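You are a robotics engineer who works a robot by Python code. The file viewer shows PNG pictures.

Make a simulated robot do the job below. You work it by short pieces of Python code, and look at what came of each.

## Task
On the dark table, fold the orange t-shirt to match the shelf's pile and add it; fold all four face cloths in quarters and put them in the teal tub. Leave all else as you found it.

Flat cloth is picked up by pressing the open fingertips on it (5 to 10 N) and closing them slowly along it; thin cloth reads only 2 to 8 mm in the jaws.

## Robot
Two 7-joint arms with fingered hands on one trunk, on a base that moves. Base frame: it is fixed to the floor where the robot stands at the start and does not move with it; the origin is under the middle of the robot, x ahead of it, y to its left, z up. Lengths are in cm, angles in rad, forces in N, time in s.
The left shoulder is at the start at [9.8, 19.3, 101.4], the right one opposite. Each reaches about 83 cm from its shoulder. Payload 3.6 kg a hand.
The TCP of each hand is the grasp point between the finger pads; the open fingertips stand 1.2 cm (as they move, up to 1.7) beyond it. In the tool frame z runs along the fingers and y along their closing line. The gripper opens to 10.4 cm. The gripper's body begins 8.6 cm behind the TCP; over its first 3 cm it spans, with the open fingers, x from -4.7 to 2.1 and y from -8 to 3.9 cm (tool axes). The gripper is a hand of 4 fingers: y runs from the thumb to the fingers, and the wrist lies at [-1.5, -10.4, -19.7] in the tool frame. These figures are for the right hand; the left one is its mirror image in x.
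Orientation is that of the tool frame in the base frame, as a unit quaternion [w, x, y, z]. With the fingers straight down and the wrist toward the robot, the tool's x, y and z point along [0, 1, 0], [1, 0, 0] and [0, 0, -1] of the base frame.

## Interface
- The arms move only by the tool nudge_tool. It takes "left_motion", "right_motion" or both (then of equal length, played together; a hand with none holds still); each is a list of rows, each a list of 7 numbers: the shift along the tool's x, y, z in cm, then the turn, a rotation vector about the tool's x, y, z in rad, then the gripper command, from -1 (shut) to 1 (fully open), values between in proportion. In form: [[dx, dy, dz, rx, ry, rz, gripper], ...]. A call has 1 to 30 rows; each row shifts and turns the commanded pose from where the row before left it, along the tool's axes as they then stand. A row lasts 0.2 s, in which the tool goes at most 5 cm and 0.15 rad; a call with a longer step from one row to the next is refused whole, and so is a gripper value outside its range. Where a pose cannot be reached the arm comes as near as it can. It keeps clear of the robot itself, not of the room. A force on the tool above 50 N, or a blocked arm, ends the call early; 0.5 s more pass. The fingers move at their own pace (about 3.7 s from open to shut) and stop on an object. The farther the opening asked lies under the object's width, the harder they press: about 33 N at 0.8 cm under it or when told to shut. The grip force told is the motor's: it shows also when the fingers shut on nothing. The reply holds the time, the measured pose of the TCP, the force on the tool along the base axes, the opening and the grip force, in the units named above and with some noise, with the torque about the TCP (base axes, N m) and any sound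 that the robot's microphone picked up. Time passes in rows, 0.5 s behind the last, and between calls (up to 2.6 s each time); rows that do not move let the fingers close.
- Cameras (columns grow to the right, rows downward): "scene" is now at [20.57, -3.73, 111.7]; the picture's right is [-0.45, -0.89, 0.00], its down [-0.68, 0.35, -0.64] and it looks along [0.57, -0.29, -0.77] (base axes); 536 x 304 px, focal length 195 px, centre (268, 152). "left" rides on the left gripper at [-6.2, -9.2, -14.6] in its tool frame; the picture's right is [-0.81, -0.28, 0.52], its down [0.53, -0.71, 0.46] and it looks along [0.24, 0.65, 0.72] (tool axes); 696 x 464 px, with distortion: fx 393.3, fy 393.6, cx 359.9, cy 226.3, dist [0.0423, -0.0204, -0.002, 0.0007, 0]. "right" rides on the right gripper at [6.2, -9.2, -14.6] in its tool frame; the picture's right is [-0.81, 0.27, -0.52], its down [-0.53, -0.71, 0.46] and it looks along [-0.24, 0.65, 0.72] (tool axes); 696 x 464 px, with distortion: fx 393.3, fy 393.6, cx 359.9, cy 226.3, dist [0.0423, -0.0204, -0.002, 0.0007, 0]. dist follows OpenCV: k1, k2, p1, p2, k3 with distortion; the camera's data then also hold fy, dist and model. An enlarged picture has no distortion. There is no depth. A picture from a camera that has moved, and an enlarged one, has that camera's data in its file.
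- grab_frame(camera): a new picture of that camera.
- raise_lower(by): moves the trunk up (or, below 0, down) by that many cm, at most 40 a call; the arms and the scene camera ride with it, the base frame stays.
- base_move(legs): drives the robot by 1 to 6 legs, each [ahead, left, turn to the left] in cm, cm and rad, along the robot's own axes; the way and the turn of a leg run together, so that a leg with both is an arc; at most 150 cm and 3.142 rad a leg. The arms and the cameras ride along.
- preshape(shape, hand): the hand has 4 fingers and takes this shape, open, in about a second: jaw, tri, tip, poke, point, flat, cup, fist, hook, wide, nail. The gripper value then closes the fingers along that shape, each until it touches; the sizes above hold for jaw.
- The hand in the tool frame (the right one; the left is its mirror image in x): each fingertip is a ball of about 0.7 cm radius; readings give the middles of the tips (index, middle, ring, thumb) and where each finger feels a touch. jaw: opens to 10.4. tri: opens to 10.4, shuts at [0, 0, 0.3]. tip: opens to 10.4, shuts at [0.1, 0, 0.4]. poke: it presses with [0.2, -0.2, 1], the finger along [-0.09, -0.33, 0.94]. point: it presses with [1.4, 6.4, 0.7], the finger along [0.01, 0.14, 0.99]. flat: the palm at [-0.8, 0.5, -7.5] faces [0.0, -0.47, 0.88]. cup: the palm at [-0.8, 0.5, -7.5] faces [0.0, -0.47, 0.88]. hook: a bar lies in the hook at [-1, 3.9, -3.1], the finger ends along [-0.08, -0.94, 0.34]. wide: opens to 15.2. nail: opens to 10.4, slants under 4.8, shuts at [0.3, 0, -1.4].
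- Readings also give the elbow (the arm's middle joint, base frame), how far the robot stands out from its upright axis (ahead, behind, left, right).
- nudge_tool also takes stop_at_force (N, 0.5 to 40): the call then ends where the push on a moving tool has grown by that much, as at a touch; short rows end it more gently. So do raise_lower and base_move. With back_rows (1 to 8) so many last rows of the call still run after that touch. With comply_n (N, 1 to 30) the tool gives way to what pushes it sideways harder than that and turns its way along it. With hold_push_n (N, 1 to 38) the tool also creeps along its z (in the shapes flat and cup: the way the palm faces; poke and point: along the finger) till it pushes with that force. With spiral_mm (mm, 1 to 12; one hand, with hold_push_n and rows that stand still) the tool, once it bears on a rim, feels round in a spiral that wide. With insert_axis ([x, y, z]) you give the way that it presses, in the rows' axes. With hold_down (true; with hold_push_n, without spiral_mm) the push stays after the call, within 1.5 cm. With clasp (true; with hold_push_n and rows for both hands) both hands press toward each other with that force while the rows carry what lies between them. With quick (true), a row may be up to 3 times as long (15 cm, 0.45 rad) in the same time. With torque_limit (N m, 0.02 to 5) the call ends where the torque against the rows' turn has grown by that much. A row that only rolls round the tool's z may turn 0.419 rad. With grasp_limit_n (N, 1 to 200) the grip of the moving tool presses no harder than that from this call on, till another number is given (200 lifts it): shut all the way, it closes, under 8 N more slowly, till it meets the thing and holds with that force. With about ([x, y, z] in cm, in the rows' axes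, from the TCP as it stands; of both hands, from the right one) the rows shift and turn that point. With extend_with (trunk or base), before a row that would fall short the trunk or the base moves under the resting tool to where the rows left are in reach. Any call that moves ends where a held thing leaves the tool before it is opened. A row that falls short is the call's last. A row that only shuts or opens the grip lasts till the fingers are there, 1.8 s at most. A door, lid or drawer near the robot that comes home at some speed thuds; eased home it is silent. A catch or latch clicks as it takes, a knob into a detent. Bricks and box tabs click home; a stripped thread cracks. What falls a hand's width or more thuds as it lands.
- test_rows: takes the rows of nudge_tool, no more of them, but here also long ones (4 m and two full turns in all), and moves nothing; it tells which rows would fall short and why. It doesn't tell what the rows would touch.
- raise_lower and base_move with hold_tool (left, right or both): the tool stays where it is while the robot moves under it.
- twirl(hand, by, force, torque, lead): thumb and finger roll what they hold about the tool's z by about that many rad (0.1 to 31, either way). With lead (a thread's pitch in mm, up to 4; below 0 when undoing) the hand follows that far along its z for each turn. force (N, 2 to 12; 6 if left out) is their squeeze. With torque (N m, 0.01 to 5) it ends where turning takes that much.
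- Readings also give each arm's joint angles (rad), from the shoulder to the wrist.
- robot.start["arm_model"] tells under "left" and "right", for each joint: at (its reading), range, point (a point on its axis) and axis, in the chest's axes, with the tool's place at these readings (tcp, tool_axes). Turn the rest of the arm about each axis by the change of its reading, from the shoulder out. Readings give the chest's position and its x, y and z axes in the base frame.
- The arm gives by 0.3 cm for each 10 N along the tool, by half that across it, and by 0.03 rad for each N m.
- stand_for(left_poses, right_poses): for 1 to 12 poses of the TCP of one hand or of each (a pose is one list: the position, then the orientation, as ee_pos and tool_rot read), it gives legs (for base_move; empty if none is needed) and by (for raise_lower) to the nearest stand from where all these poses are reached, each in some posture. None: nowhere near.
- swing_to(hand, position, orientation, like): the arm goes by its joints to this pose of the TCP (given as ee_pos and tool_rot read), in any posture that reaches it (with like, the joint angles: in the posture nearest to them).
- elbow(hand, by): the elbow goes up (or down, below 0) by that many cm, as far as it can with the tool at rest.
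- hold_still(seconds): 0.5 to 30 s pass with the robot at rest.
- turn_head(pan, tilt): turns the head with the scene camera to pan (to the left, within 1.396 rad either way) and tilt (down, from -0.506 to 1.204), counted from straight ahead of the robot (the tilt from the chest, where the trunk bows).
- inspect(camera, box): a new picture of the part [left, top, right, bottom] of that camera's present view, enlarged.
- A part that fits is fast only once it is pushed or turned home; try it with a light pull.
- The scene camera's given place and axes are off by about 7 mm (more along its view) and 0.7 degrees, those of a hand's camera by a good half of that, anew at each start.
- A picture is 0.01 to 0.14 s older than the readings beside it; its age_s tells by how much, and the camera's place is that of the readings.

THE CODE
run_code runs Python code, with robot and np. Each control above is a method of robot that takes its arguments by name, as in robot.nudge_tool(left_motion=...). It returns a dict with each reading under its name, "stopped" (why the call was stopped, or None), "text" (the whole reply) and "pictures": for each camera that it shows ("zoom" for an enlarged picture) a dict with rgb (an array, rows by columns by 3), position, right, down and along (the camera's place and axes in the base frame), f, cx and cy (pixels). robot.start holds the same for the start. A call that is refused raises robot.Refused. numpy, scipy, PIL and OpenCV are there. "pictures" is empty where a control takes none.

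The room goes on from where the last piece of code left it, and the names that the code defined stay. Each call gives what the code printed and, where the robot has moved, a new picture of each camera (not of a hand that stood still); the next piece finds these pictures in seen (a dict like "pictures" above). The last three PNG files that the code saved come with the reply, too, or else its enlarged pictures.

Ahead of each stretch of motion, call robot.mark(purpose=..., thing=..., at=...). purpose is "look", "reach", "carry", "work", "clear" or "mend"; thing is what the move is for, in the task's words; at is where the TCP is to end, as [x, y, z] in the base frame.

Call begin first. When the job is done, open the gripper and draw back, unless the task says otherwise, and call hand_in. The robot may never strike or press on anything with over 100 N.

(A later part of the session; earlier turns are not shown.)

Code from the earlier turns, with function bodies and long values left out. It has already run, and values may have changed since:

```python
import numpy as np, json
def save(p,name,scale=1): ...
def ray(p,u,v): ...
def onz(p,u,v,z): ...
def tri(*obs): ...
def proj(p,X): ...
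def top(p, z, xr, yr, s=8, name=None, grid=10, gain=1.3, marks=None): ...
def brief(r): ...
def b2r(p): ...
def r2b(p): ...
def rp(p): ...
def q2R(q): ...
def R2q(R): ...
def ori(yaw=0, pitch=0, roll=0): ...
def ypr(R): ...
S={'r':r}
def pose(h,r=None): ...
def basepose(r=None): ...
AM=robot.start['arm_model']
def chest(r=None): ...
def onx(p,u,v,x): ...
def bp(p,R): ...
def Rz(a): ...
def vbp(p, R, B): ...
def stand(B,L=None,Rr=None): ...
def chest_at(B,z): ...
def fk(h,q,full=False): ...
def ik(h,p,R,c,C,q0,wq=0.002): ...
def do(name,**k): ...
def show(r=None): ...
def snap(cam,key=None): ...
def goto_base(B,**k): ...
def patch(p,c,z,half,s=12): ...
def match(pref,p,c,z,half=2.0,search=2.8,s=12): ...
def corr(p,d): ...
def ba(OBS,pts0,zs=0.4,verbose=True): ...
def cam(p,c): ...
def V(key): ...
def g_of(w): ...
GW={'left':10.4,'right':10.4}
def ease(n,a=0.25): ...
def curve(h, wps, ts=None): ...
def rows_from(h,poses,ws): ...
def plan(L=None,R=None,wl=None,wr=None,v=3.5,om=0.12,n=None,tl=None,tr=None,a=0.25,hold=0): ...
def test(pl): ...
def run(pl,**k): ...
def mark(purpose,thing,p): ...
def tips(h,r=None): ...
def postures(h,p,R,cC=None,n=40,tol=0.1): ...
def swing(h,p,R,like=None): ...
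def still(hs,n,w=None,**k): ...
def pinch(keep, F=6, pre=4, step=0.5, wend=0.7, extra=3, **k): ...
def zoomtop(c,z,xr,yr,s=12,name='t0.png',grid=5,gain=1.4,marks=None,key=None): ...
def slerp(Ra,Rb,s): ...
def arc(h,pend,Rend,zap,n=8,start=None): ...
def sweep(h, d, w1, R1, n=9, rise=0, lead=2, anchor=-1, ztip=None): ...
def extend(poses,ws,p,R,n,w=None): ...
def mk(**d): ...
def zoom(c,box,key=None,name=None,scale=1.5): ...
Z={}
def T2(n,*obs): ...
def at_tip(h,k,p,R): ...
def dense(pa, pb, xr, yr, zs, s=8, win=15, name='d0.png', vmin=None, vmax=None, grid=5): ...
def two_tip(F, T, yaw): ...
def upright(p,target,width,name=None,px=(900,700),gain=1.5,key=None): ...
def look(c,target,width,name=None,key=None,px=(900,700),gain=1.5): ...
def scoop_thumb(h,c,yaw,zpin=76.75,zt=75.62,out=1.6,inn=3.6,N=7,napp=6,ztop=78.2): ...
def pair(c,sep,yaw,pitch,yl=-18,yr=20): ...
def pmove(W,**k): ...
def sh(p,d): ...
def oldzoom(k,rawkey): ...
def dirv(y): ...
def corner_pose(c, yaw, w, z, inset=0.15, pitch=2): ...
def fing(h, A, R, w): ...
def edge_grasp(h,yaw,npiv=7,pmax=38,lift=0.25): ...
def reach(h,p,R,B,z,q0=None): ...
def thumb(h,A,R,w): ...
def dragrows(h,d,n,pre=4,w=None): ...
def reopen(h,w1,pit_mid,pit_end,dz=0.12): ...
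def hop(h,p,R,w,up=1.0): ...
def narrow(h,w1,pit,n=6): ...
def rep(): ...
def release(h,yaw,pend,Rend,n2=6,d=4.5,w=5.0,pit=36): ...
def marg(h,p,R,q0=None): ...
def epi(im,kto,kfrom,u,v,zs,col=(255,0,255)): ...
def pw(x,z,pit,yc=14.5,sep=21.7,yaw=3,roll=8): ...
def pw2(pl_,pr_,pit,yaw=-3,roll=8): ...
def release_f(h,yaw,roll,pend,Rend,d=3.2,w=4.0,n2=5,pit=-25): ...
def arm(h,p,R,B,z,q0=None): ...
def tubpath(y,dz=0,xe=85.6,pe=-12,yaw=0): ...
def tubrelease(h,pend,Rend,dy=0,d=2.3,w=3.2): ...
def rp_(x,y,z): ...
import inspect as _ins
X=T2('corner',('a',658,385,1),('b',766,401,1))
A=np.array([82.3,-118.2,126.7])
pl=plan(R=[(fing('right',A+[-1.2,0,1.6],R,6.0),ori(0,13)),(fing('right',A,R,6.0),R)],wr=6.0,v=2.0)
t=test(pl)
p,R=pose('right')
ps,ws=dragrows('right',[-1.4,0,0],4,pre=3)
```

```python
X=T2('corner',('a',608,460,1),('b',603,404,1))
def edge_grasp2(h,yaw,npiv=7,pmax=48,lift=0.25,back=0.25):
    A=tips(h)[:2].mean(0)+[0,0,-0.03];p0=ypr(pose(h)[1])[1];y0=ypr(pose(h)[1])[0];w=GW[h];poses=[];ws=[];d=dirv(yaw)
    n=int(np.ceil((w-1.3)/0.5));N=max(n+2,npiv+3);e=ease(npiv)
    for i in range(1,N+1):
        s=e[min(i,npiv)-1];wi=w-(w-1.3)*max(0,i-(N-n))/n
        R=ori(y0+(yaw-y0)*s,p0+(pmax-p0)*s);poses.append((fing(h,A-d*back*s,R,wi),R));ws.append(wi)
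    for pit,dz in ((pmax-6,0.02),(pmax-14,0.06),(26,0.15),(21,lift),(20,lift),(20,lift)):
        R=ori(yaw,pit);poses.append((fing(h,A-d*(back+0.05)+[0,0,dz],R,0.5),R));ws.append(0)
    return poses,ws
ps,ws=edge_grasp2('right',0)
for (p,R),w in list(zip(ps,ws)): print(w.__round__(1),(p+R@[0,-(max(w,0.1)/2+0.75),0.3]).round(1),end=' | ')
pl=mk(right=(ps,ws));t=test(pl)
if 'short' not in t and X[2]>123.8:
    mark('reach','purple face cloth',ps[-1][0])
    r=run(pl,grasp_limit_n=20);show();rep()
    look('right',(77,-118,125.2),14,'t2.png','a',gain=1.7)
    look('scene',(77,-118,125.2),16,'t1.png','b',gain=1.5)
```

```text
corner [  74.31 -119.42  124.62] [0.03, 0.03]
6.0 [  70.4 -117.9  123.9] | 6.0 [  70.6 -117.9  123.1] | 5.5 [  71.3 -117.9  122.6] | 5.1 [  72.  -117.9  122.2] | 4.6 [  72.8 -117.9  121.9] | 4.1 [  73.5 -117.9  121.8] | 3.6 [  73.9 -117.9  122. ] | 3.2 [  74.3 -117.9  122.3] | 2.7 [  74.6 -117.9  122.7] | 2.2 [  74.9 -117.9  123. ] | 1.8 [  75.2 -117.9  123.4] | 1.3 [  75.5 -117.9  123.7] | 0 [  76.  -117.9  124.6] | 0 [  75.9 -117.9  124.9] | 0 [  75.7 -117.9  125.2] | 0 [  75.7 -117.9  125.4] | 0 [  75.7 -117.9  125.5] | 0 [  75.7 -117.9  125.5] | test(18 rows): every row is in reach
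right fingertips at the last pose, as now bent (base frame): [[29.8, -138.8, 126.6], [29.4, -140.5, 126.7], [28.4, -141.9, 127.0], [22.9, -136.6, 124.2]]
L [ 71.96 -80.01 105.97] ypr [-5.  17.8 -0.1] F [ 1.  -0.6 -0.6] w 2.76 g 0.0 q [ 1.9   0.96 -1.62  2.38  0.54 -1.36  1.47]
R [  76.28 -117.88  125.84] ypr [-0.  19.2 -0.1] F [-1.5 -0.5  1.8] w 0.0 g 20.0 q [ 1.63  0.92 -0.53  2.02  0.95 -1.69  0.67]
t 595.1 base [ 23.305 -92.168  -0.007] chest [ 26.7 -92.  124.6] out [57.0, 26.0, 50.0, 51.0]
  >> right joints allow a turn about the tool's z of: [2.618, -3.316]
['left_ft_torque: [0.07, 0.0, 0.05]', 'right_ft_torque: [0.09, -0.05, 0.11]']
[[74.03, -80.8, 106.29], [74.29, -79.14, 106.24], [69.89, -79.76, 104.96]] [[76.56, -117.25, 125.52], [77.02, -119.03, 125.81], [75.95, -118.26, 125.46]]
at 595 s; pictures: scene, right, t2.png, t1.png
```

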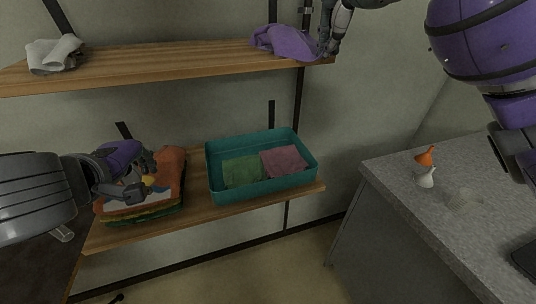

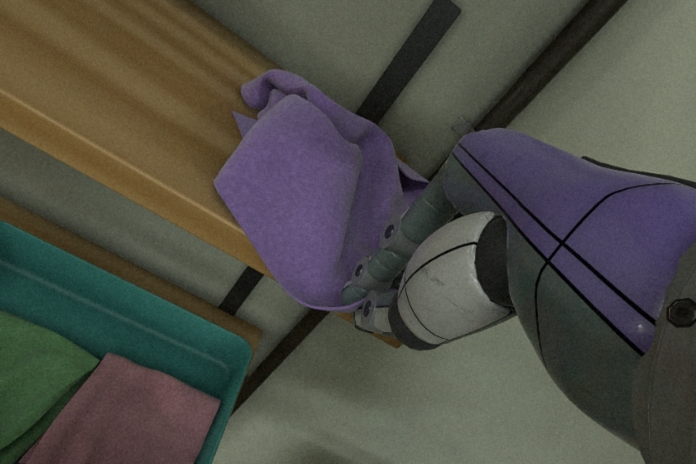

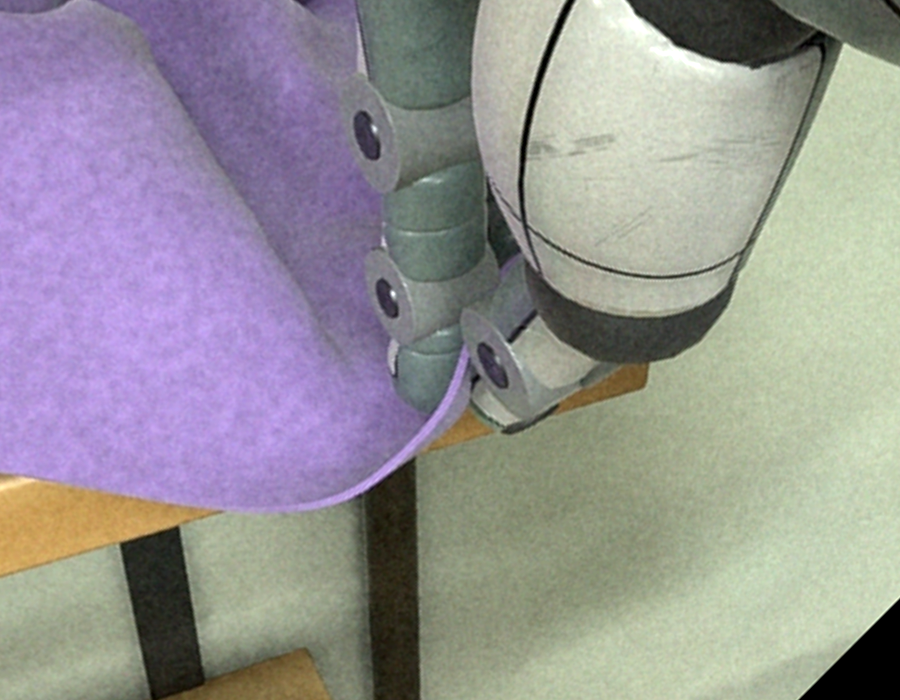

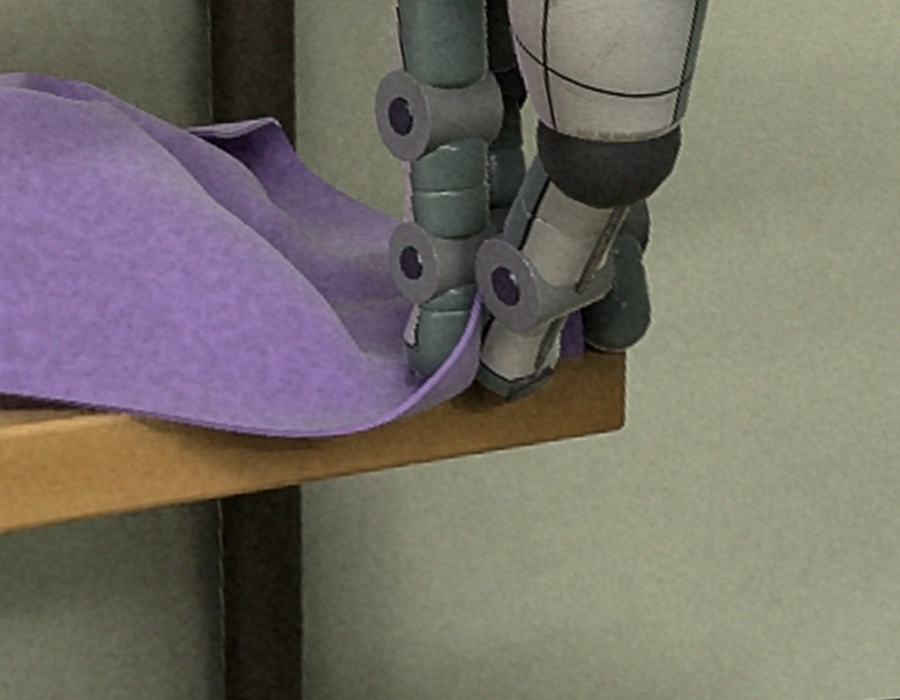

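```python
mark('carry','purple face cloth',(64,-108,137))
pl=plan(R=[((74.8,-117.3,129),ori(0,18)),((70,-113.5,134.5),ori(0,15)),((64,-108,137),ori(0,12))],wr=0,v=3.0)
t=test(pl)
if 'short' not in t:
    r=run(pl);show()
    r=do('turn_head',pan=0.0,tilt=0.6)
    look('right',(72,-112,128),36,'t2.png','a',gain=1.6)
```

```text
test(9 rows): every row is in reach
right fingertips at the last pose, as now bent (base frame): [[19.0, -123.7, 136.5], [18.9, -125.6, 136.8], [17.6, -126.8, 136.8], [18.2, -124.5, 136.7]]
L [ 71.96 -80.02 105.95] ypr [-5.  17.8 -0.1] F [ 1.  -0.6 -0.3] w 2.76 g 0.2 q [ 1.9   0.96 -1.63  2.38  0.55 -1.36  1.47]
R [  64.02 -108.07  136.93] ypr [-0.4 12.  -0.2] F [ 0.1 -0.3 -0.1] w 0.0 g 19.9 q [ 2.5   0.83 -1.09  2.02  1.51 -1.89  1.12]
t 597.6 base [ 23.305 -92.168  -0.007] chest [ 26.7 -92.  124.6] out [53.0, 26.0, 50.0, 48.0]
  >> right joints allow a turn about the tool's z of: [0.873, -2.443]
at 601 s; pictures: scene, right, t2.png
```

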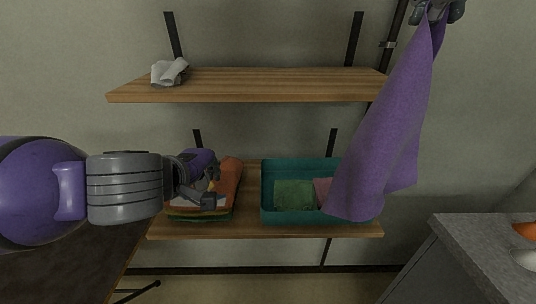

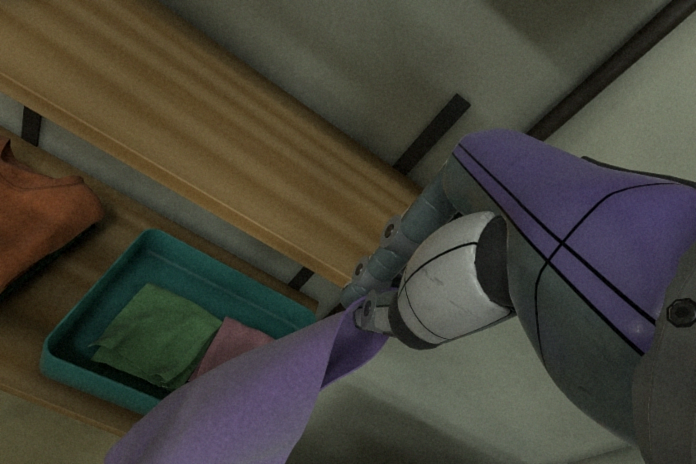

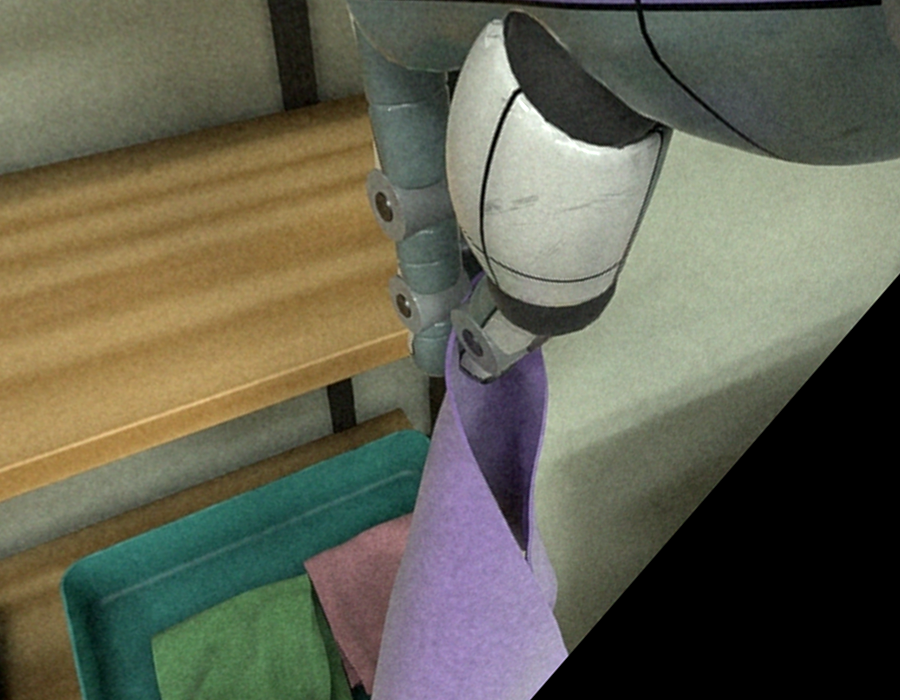

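```python
look('scene',(63,-108,120),44,'t0.png','b',gain=1.5)
mark('carry','purple face cloth',(42.7,-9,137))
r=do('base_move',legs=[[-11.5,11,0],[-10.3,88,0.007]]);show()
```

```text
L [ 51.09  21.18 105.97] ypr [-4.6 18.2  0.1] F [ 0.9 -0.5 -0.1] w 2.76 g 0.1 q [ 1.9   0.96 -1.63  2.38  0.53 -1.36  1.48]
R [ 43.32  -6.89 136.93] ypr [-0.1 12.  -0.2] F [-0.3 -0.3  0. ] w 0.0 g 19.7 q [ 2.5   0.83 -1.09  2.02  1.51 -1.89  1.12]
t 615.6 base [ 3.093  8.619 -0.005] chest [  5.9   8.9 124.6] out [53.0, 26.0, 50.0, 48.0]
at 616 s; pictures: scene, right, left, t0.png
```

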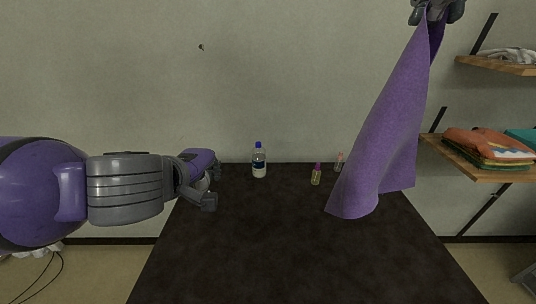

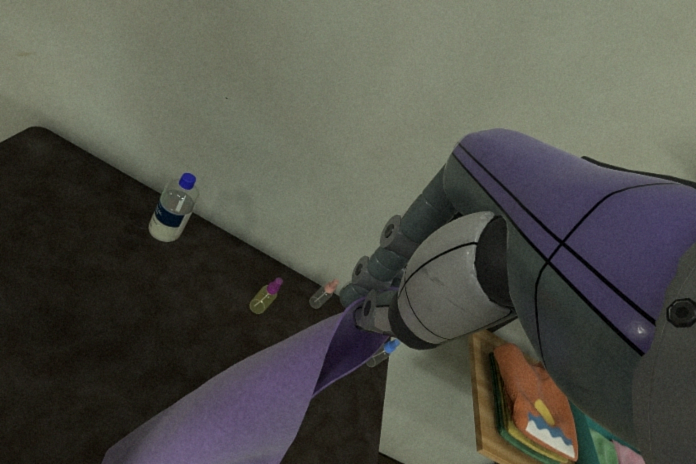

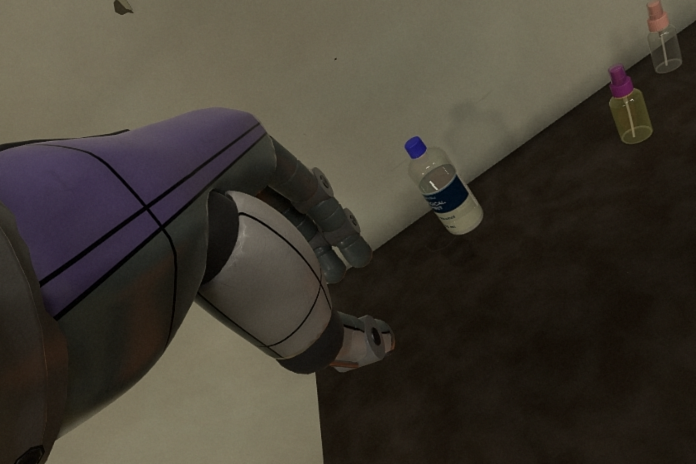

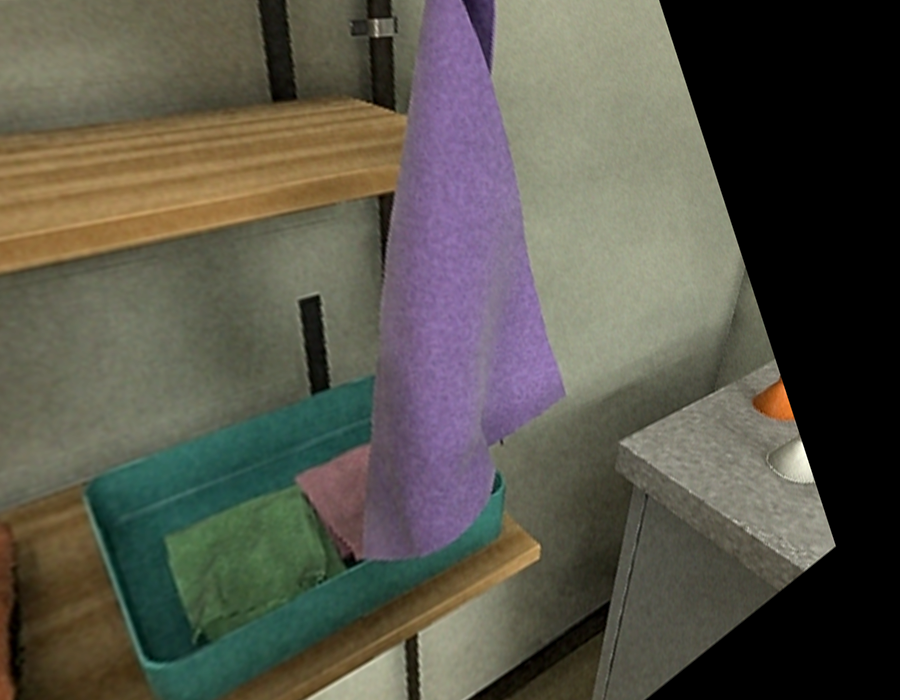

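```python
B=basepose();print(B)
for P_ in ((56,22,98),(60,26,95),(52,28,100)):
  for psi in (-50,0,40,60,80,100,120):
    print(P_,psi,marg('left',np.array(P_,float),ori(psi,0,-55)))
for P_ in ((58,14,121),(60,22,118)):
  for y,pit,ro in ((-30,15,0),(-50,15,0),(-70,15,0),(-90,15,0),(-40,15,-25),(-60,15,-25),(-40,45,0),(-60,45,0),(-40,45,-25)):
    print(P_,(y,pit,ro),marg('right',np.array(P_,float),ori(y,pit,ro)))
print(AM['left']['range'],AM['right']['range'])
```

```text
[ 3.093  8.619 -0.005]
(56, 22, 98) -50 ep 0.0 er 0.0 marg 0.49 q [ 1.49  0.54 -1.09  0.73  2.24 -1.51 -0.51] elbow [ 34.  42. 113.]
(56, 22, 98) 0 ep 0.0 er 0.0 marg 0.73 q [ 1.25  1.08 -1.19  1.78  1.65 -0.34  0.69] elbow [ 22.  54. 114.]
(56, 22, 98) 40 ep 0.0 er 0.0 marg 0.34 q [ 1.08  0.99 -1.14  2.17  0.01 -1.03  2.45] elbow [ 22.  53. 110.]
(56, 22, 98) 60 ep 0.0 er 0.0 marg 0.33 q [ 0.98  0.74 -1.05  2.18 -0.17 -1.52  2.5 ] elbow [ 23.  47. 104.]
(56, 22, 98) 80 ep 0.0 er 0.0 marg 0.12 q [ 0.96  0.47 -1.02  2.05 -0.37 -1.89  2.53] elbow [ 25.  40. 101.]
(56, 22, 98) 100 ep 0.0 er 0.0 marg 0.03 q [ 0.81  0.08 -0.74  1.82 -0.83 -1.98  2.37] elbow [23. 28. 97.]
(56, 22, 98) 120 ep 0.0 er 0.0 marg 0.03 q [ 0.82 -0.26 -0.49  1.5  -1.21 -1.98  2.43] elbow [23. 19. 98.]
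(60, 26, 95) -50 ep 1.6 er 4.9 marg 0.16 q [ 1.64  0.37 -1.62  0.19  2.69 -1.61 -0.82] elbow [ 37.  37. 115.]
(60, 26, 95) 0 ep 0.0 er 0.0 marg 0.37 q [ 1.92  0.96 -2.19  1.49  0.5   0.3   2.13] elbow [ 28.  52. 122.]
(60, 26, 95) 40 ep 0.0 er 0.0 marg 0.48 q [ 1.18  1.02 -1.26  1.96 -0.   -0.8   2.53] elbow [ 22.  53. 112.]
(60, 26, 95) 60 ep 0.0 er 0.0 marg 0.36 q [ 1.1   0.84 -1.19  2.   -0.11 -1.31  2.64] elbow [ 24.  49. 108.]
(60, 26, 95) 80 ep 0.0 er 0.0 marg 0.33 q [ 0.94  0.53 -0.95  1.9  -0.32 -1.68  2.57] elbow [ 25.  42. 101.]
(60, 26, 95) 100 ep 0.0 er 0.0 marg 0.11 q [ 0.92  0.24 -0.81  1.68 -0.59 -1.9   2.56] elbow [26. 33. 99.]
(60, 26, 95) 120 ep 0.0 er 0.0 marg 0.03 q [ 0.95 -0.07 -0.58  1.35 -0.91 -1.98  2.6 ] elbow [27. 24. 99.]
(52, 28, 100) -50 ep 0.0 er 0.0 marg 0.41 q [ 1.33  0.73 -0.82  0.99  2.13 -1.6  -0.41] elbow [ 29.  47. 111.]
(52, 28, 100) 0 ep 0.0 er 0.0 marg 0.63 q [ 1.11  1.3  -1.06  1.88  2.01 -0.36  0.36] elbow [ 16.  58. 117.]
(52, 28, 100) 40 ep 0.0 er 0.0 marg 0.19 q [ 1.01  1.27 -1.1   2.32  0.03 -0.91  2.53] elbow [ 16.  57. 115.]
(52, 28, 100) 60 ep 0.0 er 0.0 marg 0.13 q [ 0.97  1.03 -1.07  2.38 -0.09 -1.48  2.61] elbow [ 19.  54. 110.]
(52, 28, 100) 80 ep 0.0 er 0.0 marg 0.09 q [ 0.9   0.7  -0.96  2.3  -0.29 -1.92  2.55] elbow [ 22.  46. 103.]
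(52, 28, 100) 100 ep 0.0 er 0.0 marg 0.03 q [ 0.67  0.18 -0.62  2.1  -0.86 -1.98  2.21] elbow [19. 32. 95.]
(52, 28, 100) 120 ep 0.0 er 0.0 marg 0.03 q [ 0.7  -0.15 -0.45  1.83 -1.25 -1.98  2.23] elbow [20. 22. 96.]
(58, 14, 121) (-30, 15, 0) ep 0.0 er 0.0 marg 0.09 q [ 2.27  0.   -1.55  1.41  1.01 -1.91  1.75] elbow [ 37.  -8. 134.]
(58, 14, 121) (-50, 15, 0) ep 0.0 er 0.0 marg 0.03 q [ 2.38 -0.19 -1.74  1.09  1.24 -1.98  1.93] elbow [ 35.  -2. 136.]
(58, 14, 121) (-70, 15, 0) ep 0.8 er 2.9 marg 0.03 q [ 2.46 -0.37 -2.04  0.77  1.6  -1.98  2.05] elbow [ 33.   3. 137.]
(58, 14, 121) (-90, 15, 0) ep 2.8 er 11.0 marg 0.03 q [ 2.51 -0.37 -2.21  0.75  1.9  -1.98  2.29] elbow [ 32.   3. 138.]
(58, 14, 121) (-40, 15, -25) ep 0.9 er 3.4 marg 0.03 q [ 2.4  -0.37 -1.94  0.77  1.35 -1.98  1.45] elbow [ 33.   3. 135.]
(58, 14, 121) (-60, 15, -25) ep 3.1 er 11.9 marg 0.03 q [ 2.47 -0.37 -2.13  0.74  1.68 -1.98  1.67] elbow [ 33.   3. 137.]
(58, 14, 121) (-40, 45, 0) ep 0.0 er 0.0 marg 0.03 q [ 2.47 -0.27 -2.02  1.4   1.03 -1.98  2.1 ] elbow [ 34.   0. 138.]
(58, 14, 121) (-60, 45, 0) ep 1.7 er 7.8 marg 0.03 q [ 2.51 -0.37 -2.14  1.17  1.3  -1.98  2.13] elbow [ 32.   3. 138.]
(58, 14, 121) (-40, 45, -25) ep 2.1 er 9.5 marg 0.03 q [ 2.48 -0.37 -2.14  1.15  1.22 -1.98  1.79] elbow [ 33.   3. 137.]
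(60, 22, 118) (-30, 15, 0) ep 0.0 er 0.0 marg 0.10 q [ 2.23 -0.3  -1.61  1.    0.98 -1.79  1.69] elbow [ 36.   1. 132.]
(60, 22, 118) (-50, 15, 0) ep 1.7 er 5.2 marg 0.03 q [ 2.2  -0.37 -1.57  0.85  0.94 -1.95  1.85] elbow [ 35.   4. 131.]
(60, 22, 118) (-70, 15, 0) ep 3.8 er 12.9 marg 0.03 q [ 2.27 -0.37 -1.71  0.8   1.22 -1.98  2.13] elbow [ 34.   4. 133.]
(60, 22, 118) (-90, 15, 0) ep 5.6 er 20.2 marg 0.03 q [ 2.34 -0.37 -1.85  0.74  1.54 -1.98  2.4 ] elbow [ 34.   3. 134.]
(60, 22, 118) (-40, 15, -25) ep 4.3 er 13.6 marg 0.03 q [ 2.21 -0.37 -1.62  0.83  0.98 -1.98  1.5 ] elbow [ 35.   4. 131.]
(60, 22, 118) (-60, 15, -25) ep 6.2 er 21.4 marg 0.03 q [ 2.3  -0.37 -1.8   0.75  1.34 -1.98  1.77] elbow [ 34.   4. 133.]
(60, 22, 118) (-40, 45, 0) ep 1.4 er 5.9 marg 0.03 q [ 2.18 -0.37 -1.82  1.12  0.63 -1.98  1.89] elbow [ 35.   3. 130.]
(60, 22, 118) (-60, 45, 0) ep 4.3 er 18.1 marg 0.03 q [ 2.28 -0.37 -1.91  1.07  0.92 -1.98  2.03] elbow [ 35.   3. 132.]
(60, 22, 118) (-40, 45, -25) ep 4.8 er 19.8 marg 0.03 q [ 2.24 -0.37 -1.88  1.05  0.8  -1.98  1.68] elbow [ 35.   3. 131.]
[[-1.15192, 2.96706], [-0.40143, 2.56563], [-2.56563, 2.56563], [0.03491, 2.51327], [-2.86234, 2.86234], [-2.00713, 2.00713], [-3.00197, 3.00197]] [[-1.15192, 2.96706], [-0.40143, 2.56563], [-2.56563, 2.56563], [0.03491, 2.51327], [-2.86234, 2.86234], [-2.00713, 2.00713], [-3.00197, 3.00197]]
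at 616 s; pictures: none, as the robot has not moved
```

```python
def best(h,p,R):
    c,C=chest();lo,hi=np.array(AM[h]['range']).T;out=[]
    for q0 in (S['r'][h+'_joint angles'],[1.3,0.5,-0.9,1.3,1.4,-1.4,-0.5],[1.3,0.9,-1.2,1.8,0.5,-1.0,1.2],[1.4,0.9,-1.2,1.2,2.2,-1.3,-1.0]):
        q,ep,er,pts=ik(h,np.array(p,float),R,c,C,np.array(q0,float));out.append((ep+er/3-np.minimum(q-lo,hi-q).min(),ep,er,np.minimum(q-lo,hi-q).min(),q,pts[3]))
    o=min(out,key=lambda x:x[0]);return 'ep %.1f er %.1f m %.2f q %s el %s'%(o[1],o[2],o[3],np.round(o[4],2),np.round(o[5]))
for P_ in ((48,10,114),(44,10,118),(52,8,113)):
  for y,pit,ro in ((130,0,0),(150,0,0),(170,0,0),(150,-15,0),(170,-15,0),(170,-15,-15)):
    print(P_,(y,pit,ro),best('right',P_,ori(y,pit,ro)))
for P_ in ((58,0,113),(56,-8,113)):
  for y,pit,ro in ((-50,15,0),(-70,15,0),(-90,15,0),(-40,15,-25),(-60,15,-25),(-30,15,-45)):
    print(P_,(y,pit,ro),best('right',P_,ori(y,pit,ro)))
for P_ in ((53,4,91),(52,-4,91)):
  for psi in (40,60,80,100): print(P_,psi,best('left',P_,ori(psi,0,-50)))
for P_ in ((50,15,92),(47,15,96)):
  for psi in (-20,-40,-60): print(P_,psi,best('left',P_,ori(psi,0,-50)))
```

```text
(48, 10, 114) (130, 0, 0) ep 0.0 er 0.0 m 0.34 q [ 1.93  0.33 -1.23  1.33  2.1  -1.67 -1.16] el [ 38. -18. 125.]
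(48, 10, 114) (150, 0, 0) ep 0.0 er 0.0 m 0.12 q [ 1.95  0.2  -1.24  1.14  2.12 -1.89 -1.48] el [ 39. -14. 125.]
(48, 10, 114) (170, 0, 0) ep 0.0 er 0.0 m 0.03 q [ 2.11  0.1  -1.53  1.    2.3  -1.98 -1.9 ] el [ 39. -11. 129.]
(48, 10, 114) (150, -15, 0) ep 0.0 er 0.0 m 0.19 q [ 2.02  0.23 -1.3   1.34  1.98 -1.82 -1.39] el [ 39. -15. 127.]
(48, 10, 114) (170, -15, 0) ep 0.0 er 0.0 m 0.06 q [ 2.03  0.17 -1.31  1.29  1.98 -1.94 -1.71] el [ 39. -13. 127.]
(48, 10, 114) (170, -15, -15) ep 0.0 er 0.0 m 0.35 q [ 2.1   0.35 -1.44  1.45  2.14 -1.66 -1.9 ] el [ 37. -19. 129.]
(44, 10, 118) (130, 0, 0) ep 0.0 er 0.0 m 0.34 q [ 1.98  0.38 -1.18  1.49  2.16 -1.66 -1.  ] el [ 38. -19. 126.]
(44, 10, 118) (150, 0, 0) ep 0.0 er 0.0 m 0.13 q [ 1.99  0.26 -1.18  1.33  2.21 -1.88 -1.31] el [ 38. -16. 127.]
(44, 10, 118) (170, 0, 0) ep 0.0 er 0.0 m 0.03 q [ 2.13  0.17 -1.4   1.2   2.34 -1.98 -1.69] el [ 38. -13. 130.]
(44, 10, 118) (150, -15, 0) ep 0.0 er 0.0 m 0.17 q [ 2.07  0.26 -1.24  1.48  2.07 -1.84 -1.23] el [ 38. -16. 129.]
(44, 10, 118) (170, -15, 0) ep 0.0 er 0.0 m 0.04 q [ 2.07  0.2  -1.23  1.43  2.07 -1.97 -1.54] el [ 38. -14. 129.]
(44, 10, 118) (170, -15, -15) ep 0.0 er 0.0 m 0.32 q [ 2.15  0.39 -1.36  1.58  2.2  -1.68 -1.75] el [ 37. -20. 131.]
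(52, 8, 113) (130, 0, 0) ep 0.0 er 0.0 m 0.26 q [ 1.94  0.29 -1.25  1.11  2.08 -1.74 -1.32] el [ 38. -17. 125.]
(52, 8, 113) (150, 0, 0) ep 0.0 er 0.0 m 0.04 q [ 1.97  0.15 -1.27  0.89  2.07 -1.97 -1.67] el [ 39. -12. 126.]
(52, 8, 113) (170, 0, 0) ep 0.0 er 0.0 m 0.03 q [ 2.24 -0.01 -1.99  0.7   2.58 -1.98 -2.23] el [ 38.  -7. 132.]
(52, 8, 113) (150, -15, 0) ep 0.0 er 0.0 m 0.16 q [ 2.02  0.21 -1.33  1.16  1.95 -1.85 -1.55] el [ 39. -14. 127.]
(52, 8, 113) (170, -15, 0) ep 0.0 er 0.0 m 0.04 q [ 2.03  0.16 -1.35  1.11  1.93 -1.97 -1.89] el [ 39. -13. 128.]
(52, 8, 113) (170, -15, -15) ep 0.0 er 0.0 m 0.17 q [ 1.96  0.3  -1.24  1.28  1.95 -1.84 -1.99] el [ 38. -17. 125.]
(58, 0, 113) (-50, 15, 0) ep 0.0 er 0.0 m 0.03 q [ 2.21  0.29 -1.74  1.65  1.06 -1.98  2.08] el [ 37. -17. 132.]
(58, 0, 113) (-70, 15, 0) ep 0.0 er 0.0 m 0.03 q [ 2.33  0.1  -1.96  1.37  1.39 -1.98  2.3 ] el [ 37. -11. 135.]
(58, 0, 113) (-90, 15, 0) ep 0.0 er 0.0 m 0.03 q [ 2.38 -0.12 -2.24  1.01  1.75 -1.98  2.38] el [ 36.  -5. 135.]
(58, 0, 113) (-40, 15, -25) ep 0.0 er 0.0 m 0.03 q [ 2.3   0.07 -1.95  1.36  1.24 -1.98  1.69] el [ 37. -10. 134.]
(58, 0, 113) (-60, 15, -25) ep 0.0 er 0.0 m 0.03 q [ 2.34 -0.15 -2.23  0.96  1.6  -1.98  1.76] el [ 36.  -4. 134.]
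(58, 0, 113) (-30, 15, -45) ep 0.0 er 0.0 m 0.03 q [ 2.31 -0.11 -2.14  1.19  1.29 -1.98  1.39] el [ 37.  -5. 134.]
(56, -8, 113) (-50, 15, 0) ep 0.0 er 0.0 m 0.03 q [ 2.22  0.55 -1.73  1.89  1.01 -1.98  2.04] el [ 35. -24. 131.]
(56, -8, 113) (-70, 15, 0) ep 0.0 er 0.0 m 0.03 q [ 2.37  0.36 -1.97  1.65  1.33 -1.98  2.32] el [ 36. -19. 135.]
(56, -8, 113) (-90, 15, 0) ep 0.0 er 0.0 m 0.03 q [ 2.43  0.18 -2.17  1.36  1.64 -1.98  2.48] el [ 36. -14. 137.]
(56, -8, 113) (-40, 15, -25) ep 0.0 er 0.0 m 0.03 q [ 2.34  0.33 -1.97  1.65  1.19 -1.98  1.73] el [ 36. -18. 135.]
(56, -8, 113) (-60, 15, -25) ep 0.0 er 0.0 m 0.03 q [ 2.4   0.14 -2.18  1.34  1.51 -1.98  1.87] el [ 36. -12. 136.]
(56, -8, 113) (-30, 15, -45) ep 0.0 er 0.0 m 0.03 q [ 2.38  0.15 -2.15  1.53  1.24 -1.98  1.49] el [ 37. -13. 136.]
(53, 4, 91) 40 ep 0.0 er 0.0 m 0.58 q [ 0.83  0.32 -1.08  1.93 -0.33 -1.33  2.19] el [23. 35. 97.]
(53, 4, 91) 60 ep 0.0 er 0.0 m 0.37 q [ 0.82  0.11 -1.11  1.8  -0.55 -1.64  2.36] el [23. 29. 96.]
(53, 4, 91) 80 ep 0.0 er 0.0 m 0.21 q [ 0.71 -0.19 -0.93  1.55 -0.89 -1.76  2.4 ] el [20. 20. 96.]
(53, 4, 91) 100 ep 0.0 er 0.1 m 0.03 q [ 0.85 -0.37 -0.9   1.19  2.24  1.98 -0.46] el [ 22.  15. 100.]
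(52, -4, 91) 40 ep 0.0 er 0.0 m 0.51 q [ 0.9   0.1  -1.2   1.76 -0.4  -1.41  2.26] el [25. 29. 97.]
(52, -4, 91) 60 ep 0.0 er 0.0 m 0.30 q [ 0.89 -0.1  -1.22  1.56 -0.57 -1.69  2.45] el [24. 22. 98.]
(52, -4, 91) 80 ep 0.0 er 0.0 m 0.08 q [ 0.98 -0.31 -1.24  1.24 -0.57 -1.93  2.71] el [ 25.  16. 101.]
(52, -4, 91) 100 ep 1.9 er 9.1 m 0.03 q [ 1.02 -0.37 -1.2   1.08  2.64  1.98 -0.2 ] el [ 26.  14. 102.]
(50, 15, 92) -20 ep 0.0 er 0.0 m 0.78 q [ 0.75  0.67 -0.53  1.73  1.45 -0.91  0.29] el [ 20.  46. 101.]
(50, 15, 92) -40 ep 0.0 er 0.0 m 0.89 q [ 1.03  0.65 -0.76  1.42  1.82 -1.12 -0.13] el [ 26.  45. 105.]
(50, 15, 92) -60 ep 0.0 er 0.0 m 0.64 q [ 1.33  0.53 -1.08  1.05  2.1  -1.37 -0.5 ] el [ 32.  42. 109.]
(47, 15, 96) -20 ep 0.0 er 0.0 m 0.58 q [ 0.68  0.71 -0.43  1.94  1.38 -0.98  0.45] el [ 18.  48. 102.]
(47, 15, 96) -40 ep 0.0 er 0.0 m 0.86 q [ 1.01  0.76 -0.75  1.65  1.82 -1.08  0.02] el [ 24.  48. 106.]
(47, 15, 96) -60 ep 0.0 er 0.0 m 0.68 q [ 1.37  0.68 -1.17  1.34  2.18 -1.26 -0.37] el [ 30.  46. 111.]
at 616 s; pictures: none, as the robot has not moved
```

```python
mark('reach','purple face cloth',(56,26,98))
pl=plan(R=[((47,0,126),ori(65,3)),((48,9,114.5),ori(138,-8))],L=[((53.5,25,103),ori(-18,10,-15)),((55,25,98),ori(-32,0,-40))],wr=0,wl=3.2,v=3.5,om=0.145,a=0.2)
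t=test(pl)
if 'short' not in t:
    r=run(pl);show()
    look('scene',(49,11,97),40,'t0.png','b',gain=1.6)
    look('left',(49,11,95),30,'t1.png','a',gain=1.7)
```

```text
test(21 rows): every row is in reach
left fingertips at the last pose, as now bent (base frame): [[61.0, 0.2, 98.1], [62.1, 1.0, 97.0], [63.3, 1.9, 96.1], [58.8, 4.2, 97.8]]
right fingertips at the last pose, as now bent (base frame): [[47.2, -9.9, 114.1], [48.6, -8.6, 114.1], [50.4, -8.5, 114.4], [48.3, -9.9, 114.3]]
L [54.99 24.97 97.93] ypr [-32.3   0.1 -40.1] F [ 0.9 -0.5 -0.2] w 2.99 g 0.2 q [ 1.63  0.97 -1.5   1.42  2.3  -0.85 -0.28]
R [ 48.     9.04 114.51] ypr [137.9  -7.6  -0. ] F [-0.6 -0.2 -0.1] w 0.0 g 20.0 q [ 1.93  0.28 -1.17  1.33  1.98 -1.82 -1.22]
t 622.0 base [ 3.093  8.619 -0.005] chest [  5.9   8.9 124.7] out [60.0, 26.0, 50.0, 33.0]
  >> left joints allow a turn about the tool's z of: [1.047, -2.618]
  >> right joints allow a turn about the tool's z of: [4.538, -1.571]
at 623 s; pictures: scene, right, left, t0.png, t1.png
```

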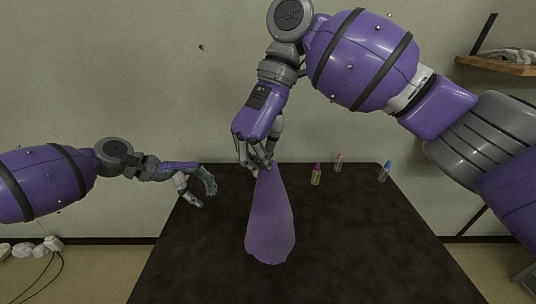

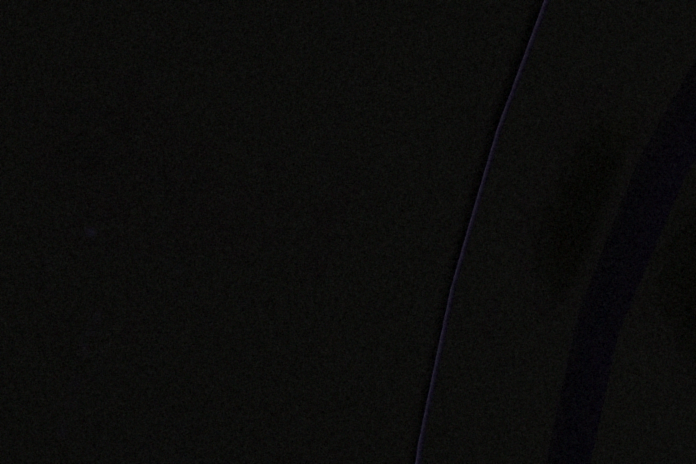

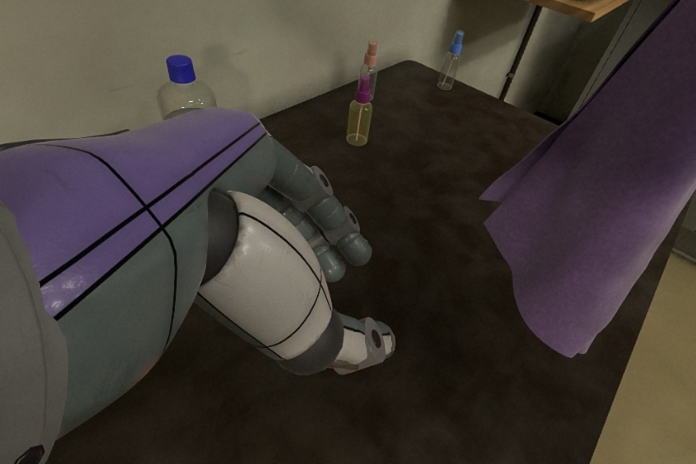

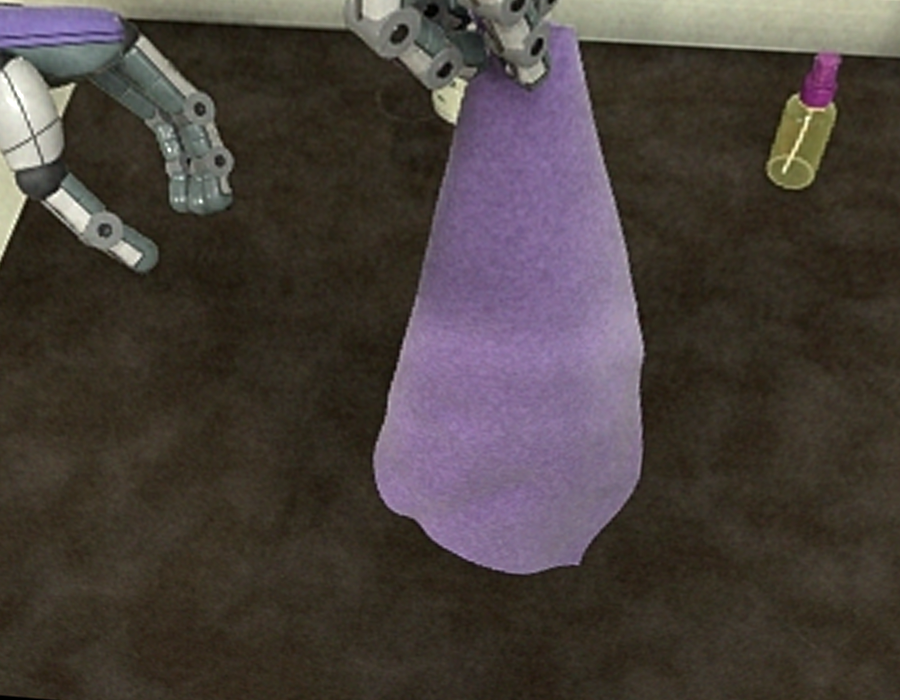

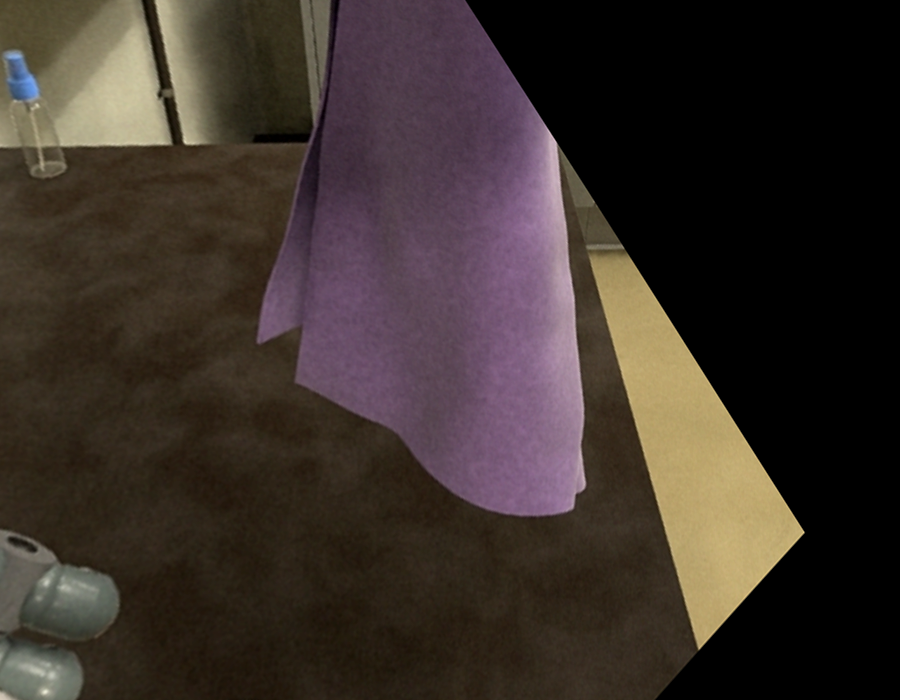

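```python
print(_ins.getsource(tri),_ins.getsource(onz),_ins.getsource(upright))
sc=cam(snap('scene'),'scene')
def rayof(p,u,v):
    X=onz(p,u,v,0.0);o=np.array(p['position'],float);d=X-o;d/=np.linalg.norm(d)
    if d@p['along']<0: d=-d
    return o,d
o,d=rayof(sc,415.5,186.5)
A0=np.array([43.32,-6.89,136.93]);A1=pose('right')[0];Q=Rz(np.radians(138))
o2,d2=A1+Q@(o-A0),Q@d
for nm,(u,v) in (('B',(258,343)),('D',(296,382)),('C',(585,489))):
    o1,d1=rayof(Z['a'],u,v)
    M=np.array([d1,-d2]).T;ab=np.linalg.lstsq(M,o2-o1,rcond=None)[0];print(nm,o1+ab[0]*d1,o2+ab[1]*d2)
    for s in range(14,32,2): X=o1+s*d1;print('   ',X.round(1),np.linalg.norm(X-A1).round(1))
```

```text
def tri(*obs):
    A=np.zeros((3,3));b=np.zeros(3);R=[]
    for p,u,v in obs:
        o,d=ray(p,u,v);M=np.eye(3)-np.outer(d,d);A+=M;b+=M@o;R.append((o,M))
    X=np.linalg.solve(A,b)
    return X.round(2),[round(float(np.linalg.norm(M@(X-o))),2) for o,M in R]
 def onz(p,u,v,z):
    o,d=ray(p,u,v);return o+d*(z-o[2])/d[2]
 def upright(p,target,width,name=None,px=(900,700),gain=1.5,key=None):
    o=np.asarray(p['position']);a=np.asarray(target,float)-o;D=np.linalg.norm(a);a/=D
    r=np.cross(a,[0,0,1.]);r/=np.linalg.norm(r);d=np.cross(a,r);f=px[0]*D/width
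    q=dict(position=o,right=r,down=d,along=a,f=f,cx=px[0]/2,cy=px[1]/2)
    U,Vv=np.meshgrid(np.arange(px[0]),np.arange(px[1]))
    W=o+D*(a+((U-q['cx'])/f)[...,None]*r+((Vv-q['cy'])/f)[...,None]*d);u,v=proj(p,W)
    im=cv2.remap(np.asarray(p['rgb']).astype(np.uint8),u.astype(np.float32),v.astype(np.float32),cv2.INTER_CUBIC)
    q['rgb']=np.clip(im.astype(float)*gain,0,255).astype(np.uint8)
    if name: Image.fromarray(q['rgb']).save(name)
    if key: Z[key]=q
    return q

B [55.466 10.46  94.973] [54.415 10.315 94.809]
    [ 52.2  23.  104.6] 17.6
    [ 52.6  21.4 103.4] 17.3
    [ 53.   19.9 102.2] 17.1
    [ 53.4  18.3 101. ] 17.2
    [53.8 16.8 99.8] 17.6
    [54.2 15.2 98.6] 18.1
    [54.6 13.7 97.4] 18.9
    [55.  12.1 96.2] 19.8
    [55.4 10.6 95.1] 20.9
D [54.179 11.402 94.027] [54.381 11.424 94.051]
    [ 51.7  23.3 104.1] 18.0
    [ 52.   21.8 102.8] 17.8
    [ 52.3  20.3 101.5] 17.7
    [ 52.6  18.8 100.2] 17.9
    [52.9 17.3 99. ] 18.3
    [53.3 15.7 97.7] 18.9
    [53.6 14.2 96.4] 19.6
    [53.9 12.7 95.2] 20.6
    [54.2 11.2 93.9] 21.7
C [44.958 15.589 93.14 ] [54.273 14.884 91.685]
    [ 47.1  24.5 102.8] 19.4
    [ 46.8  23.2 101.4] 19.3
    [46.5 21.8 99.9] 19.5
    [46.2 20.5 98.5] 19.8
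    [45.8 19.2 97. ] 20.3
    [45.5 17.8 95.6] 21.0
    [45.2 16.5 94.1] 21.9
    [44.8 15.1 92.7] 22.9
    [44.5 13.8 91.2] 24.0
at 623 s; pictures: none, as the robot has not moved
```

```python
look('left',(55,10.5,94.5),14,'t0.png','a1',gain=1.9)
R=ori(-42,0,-50);Pp=np.array([55.8,10.0,94.6])-R[:,2]*7.0
print(Pp,marg('left',Pp,R),Pp+R@[-6.2,-9.2,-14.6],Z['a1']['position'])
mark('reach','purple face cloth',Pp)
pl=plan(L=[(Pp,R)],wl=2.6,v=2.5)
t=test(pl)
if 'short' not in t:
    r=run(pl);show()
    look('left',(55,10.5,94.5),14,'t1.png','a2',gain=1.9)
    look('left',(52,10,98),30,'t2.png','a',gain=1.9)
```

```text
[59.388 13.985 99.1  ] ep 0.0 er 0.0 marg 0.43 q [ 1.64  0.53 -1.44  0.92  2.43 -1.11 -0.39] elbow [ 35.  41. 116.] [ 57.368  25.491 113.234] [ 49.439  33.847 112.99 ]
test(7 rows): every row is in reach
left fingertips at the last pose, as now bent (base frame): [[60.7, -11.8, 99.3], [61.7, -11.3, 98.0], [62.9, -10.7, 96.9], [59.1, -7.4, 98.9]]
L [59.37 14.04 99.14] ypr [-42.   -0.5 -49.9] F [ 0.7 -0.2  0.1] w 2.52 g 0.1 q [ 1.65  0.53 -1.45  0.92  2.44 -1.1  -0.38]
R [ 47.96   9.02 114.49] ypr [137.8  -7.6  -0. ] F [-0.4 -0.5 -0.3] w 0.0 g 20.2 q [ 1.94  0.28 -1.18  1.34  1.99 -1.8  -1.22]
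t 624.9 base [ 3.093  8.619 -0.005] chest [  5.9   8.9 124.7] out [66.0, 26.0, 39.0, 33.0]
  >> left joints allow a turn about the tool's z of: [0.349, -1.92]
at 625 s; pictures: scene, left, t0.png, t1.png, t2.png
```

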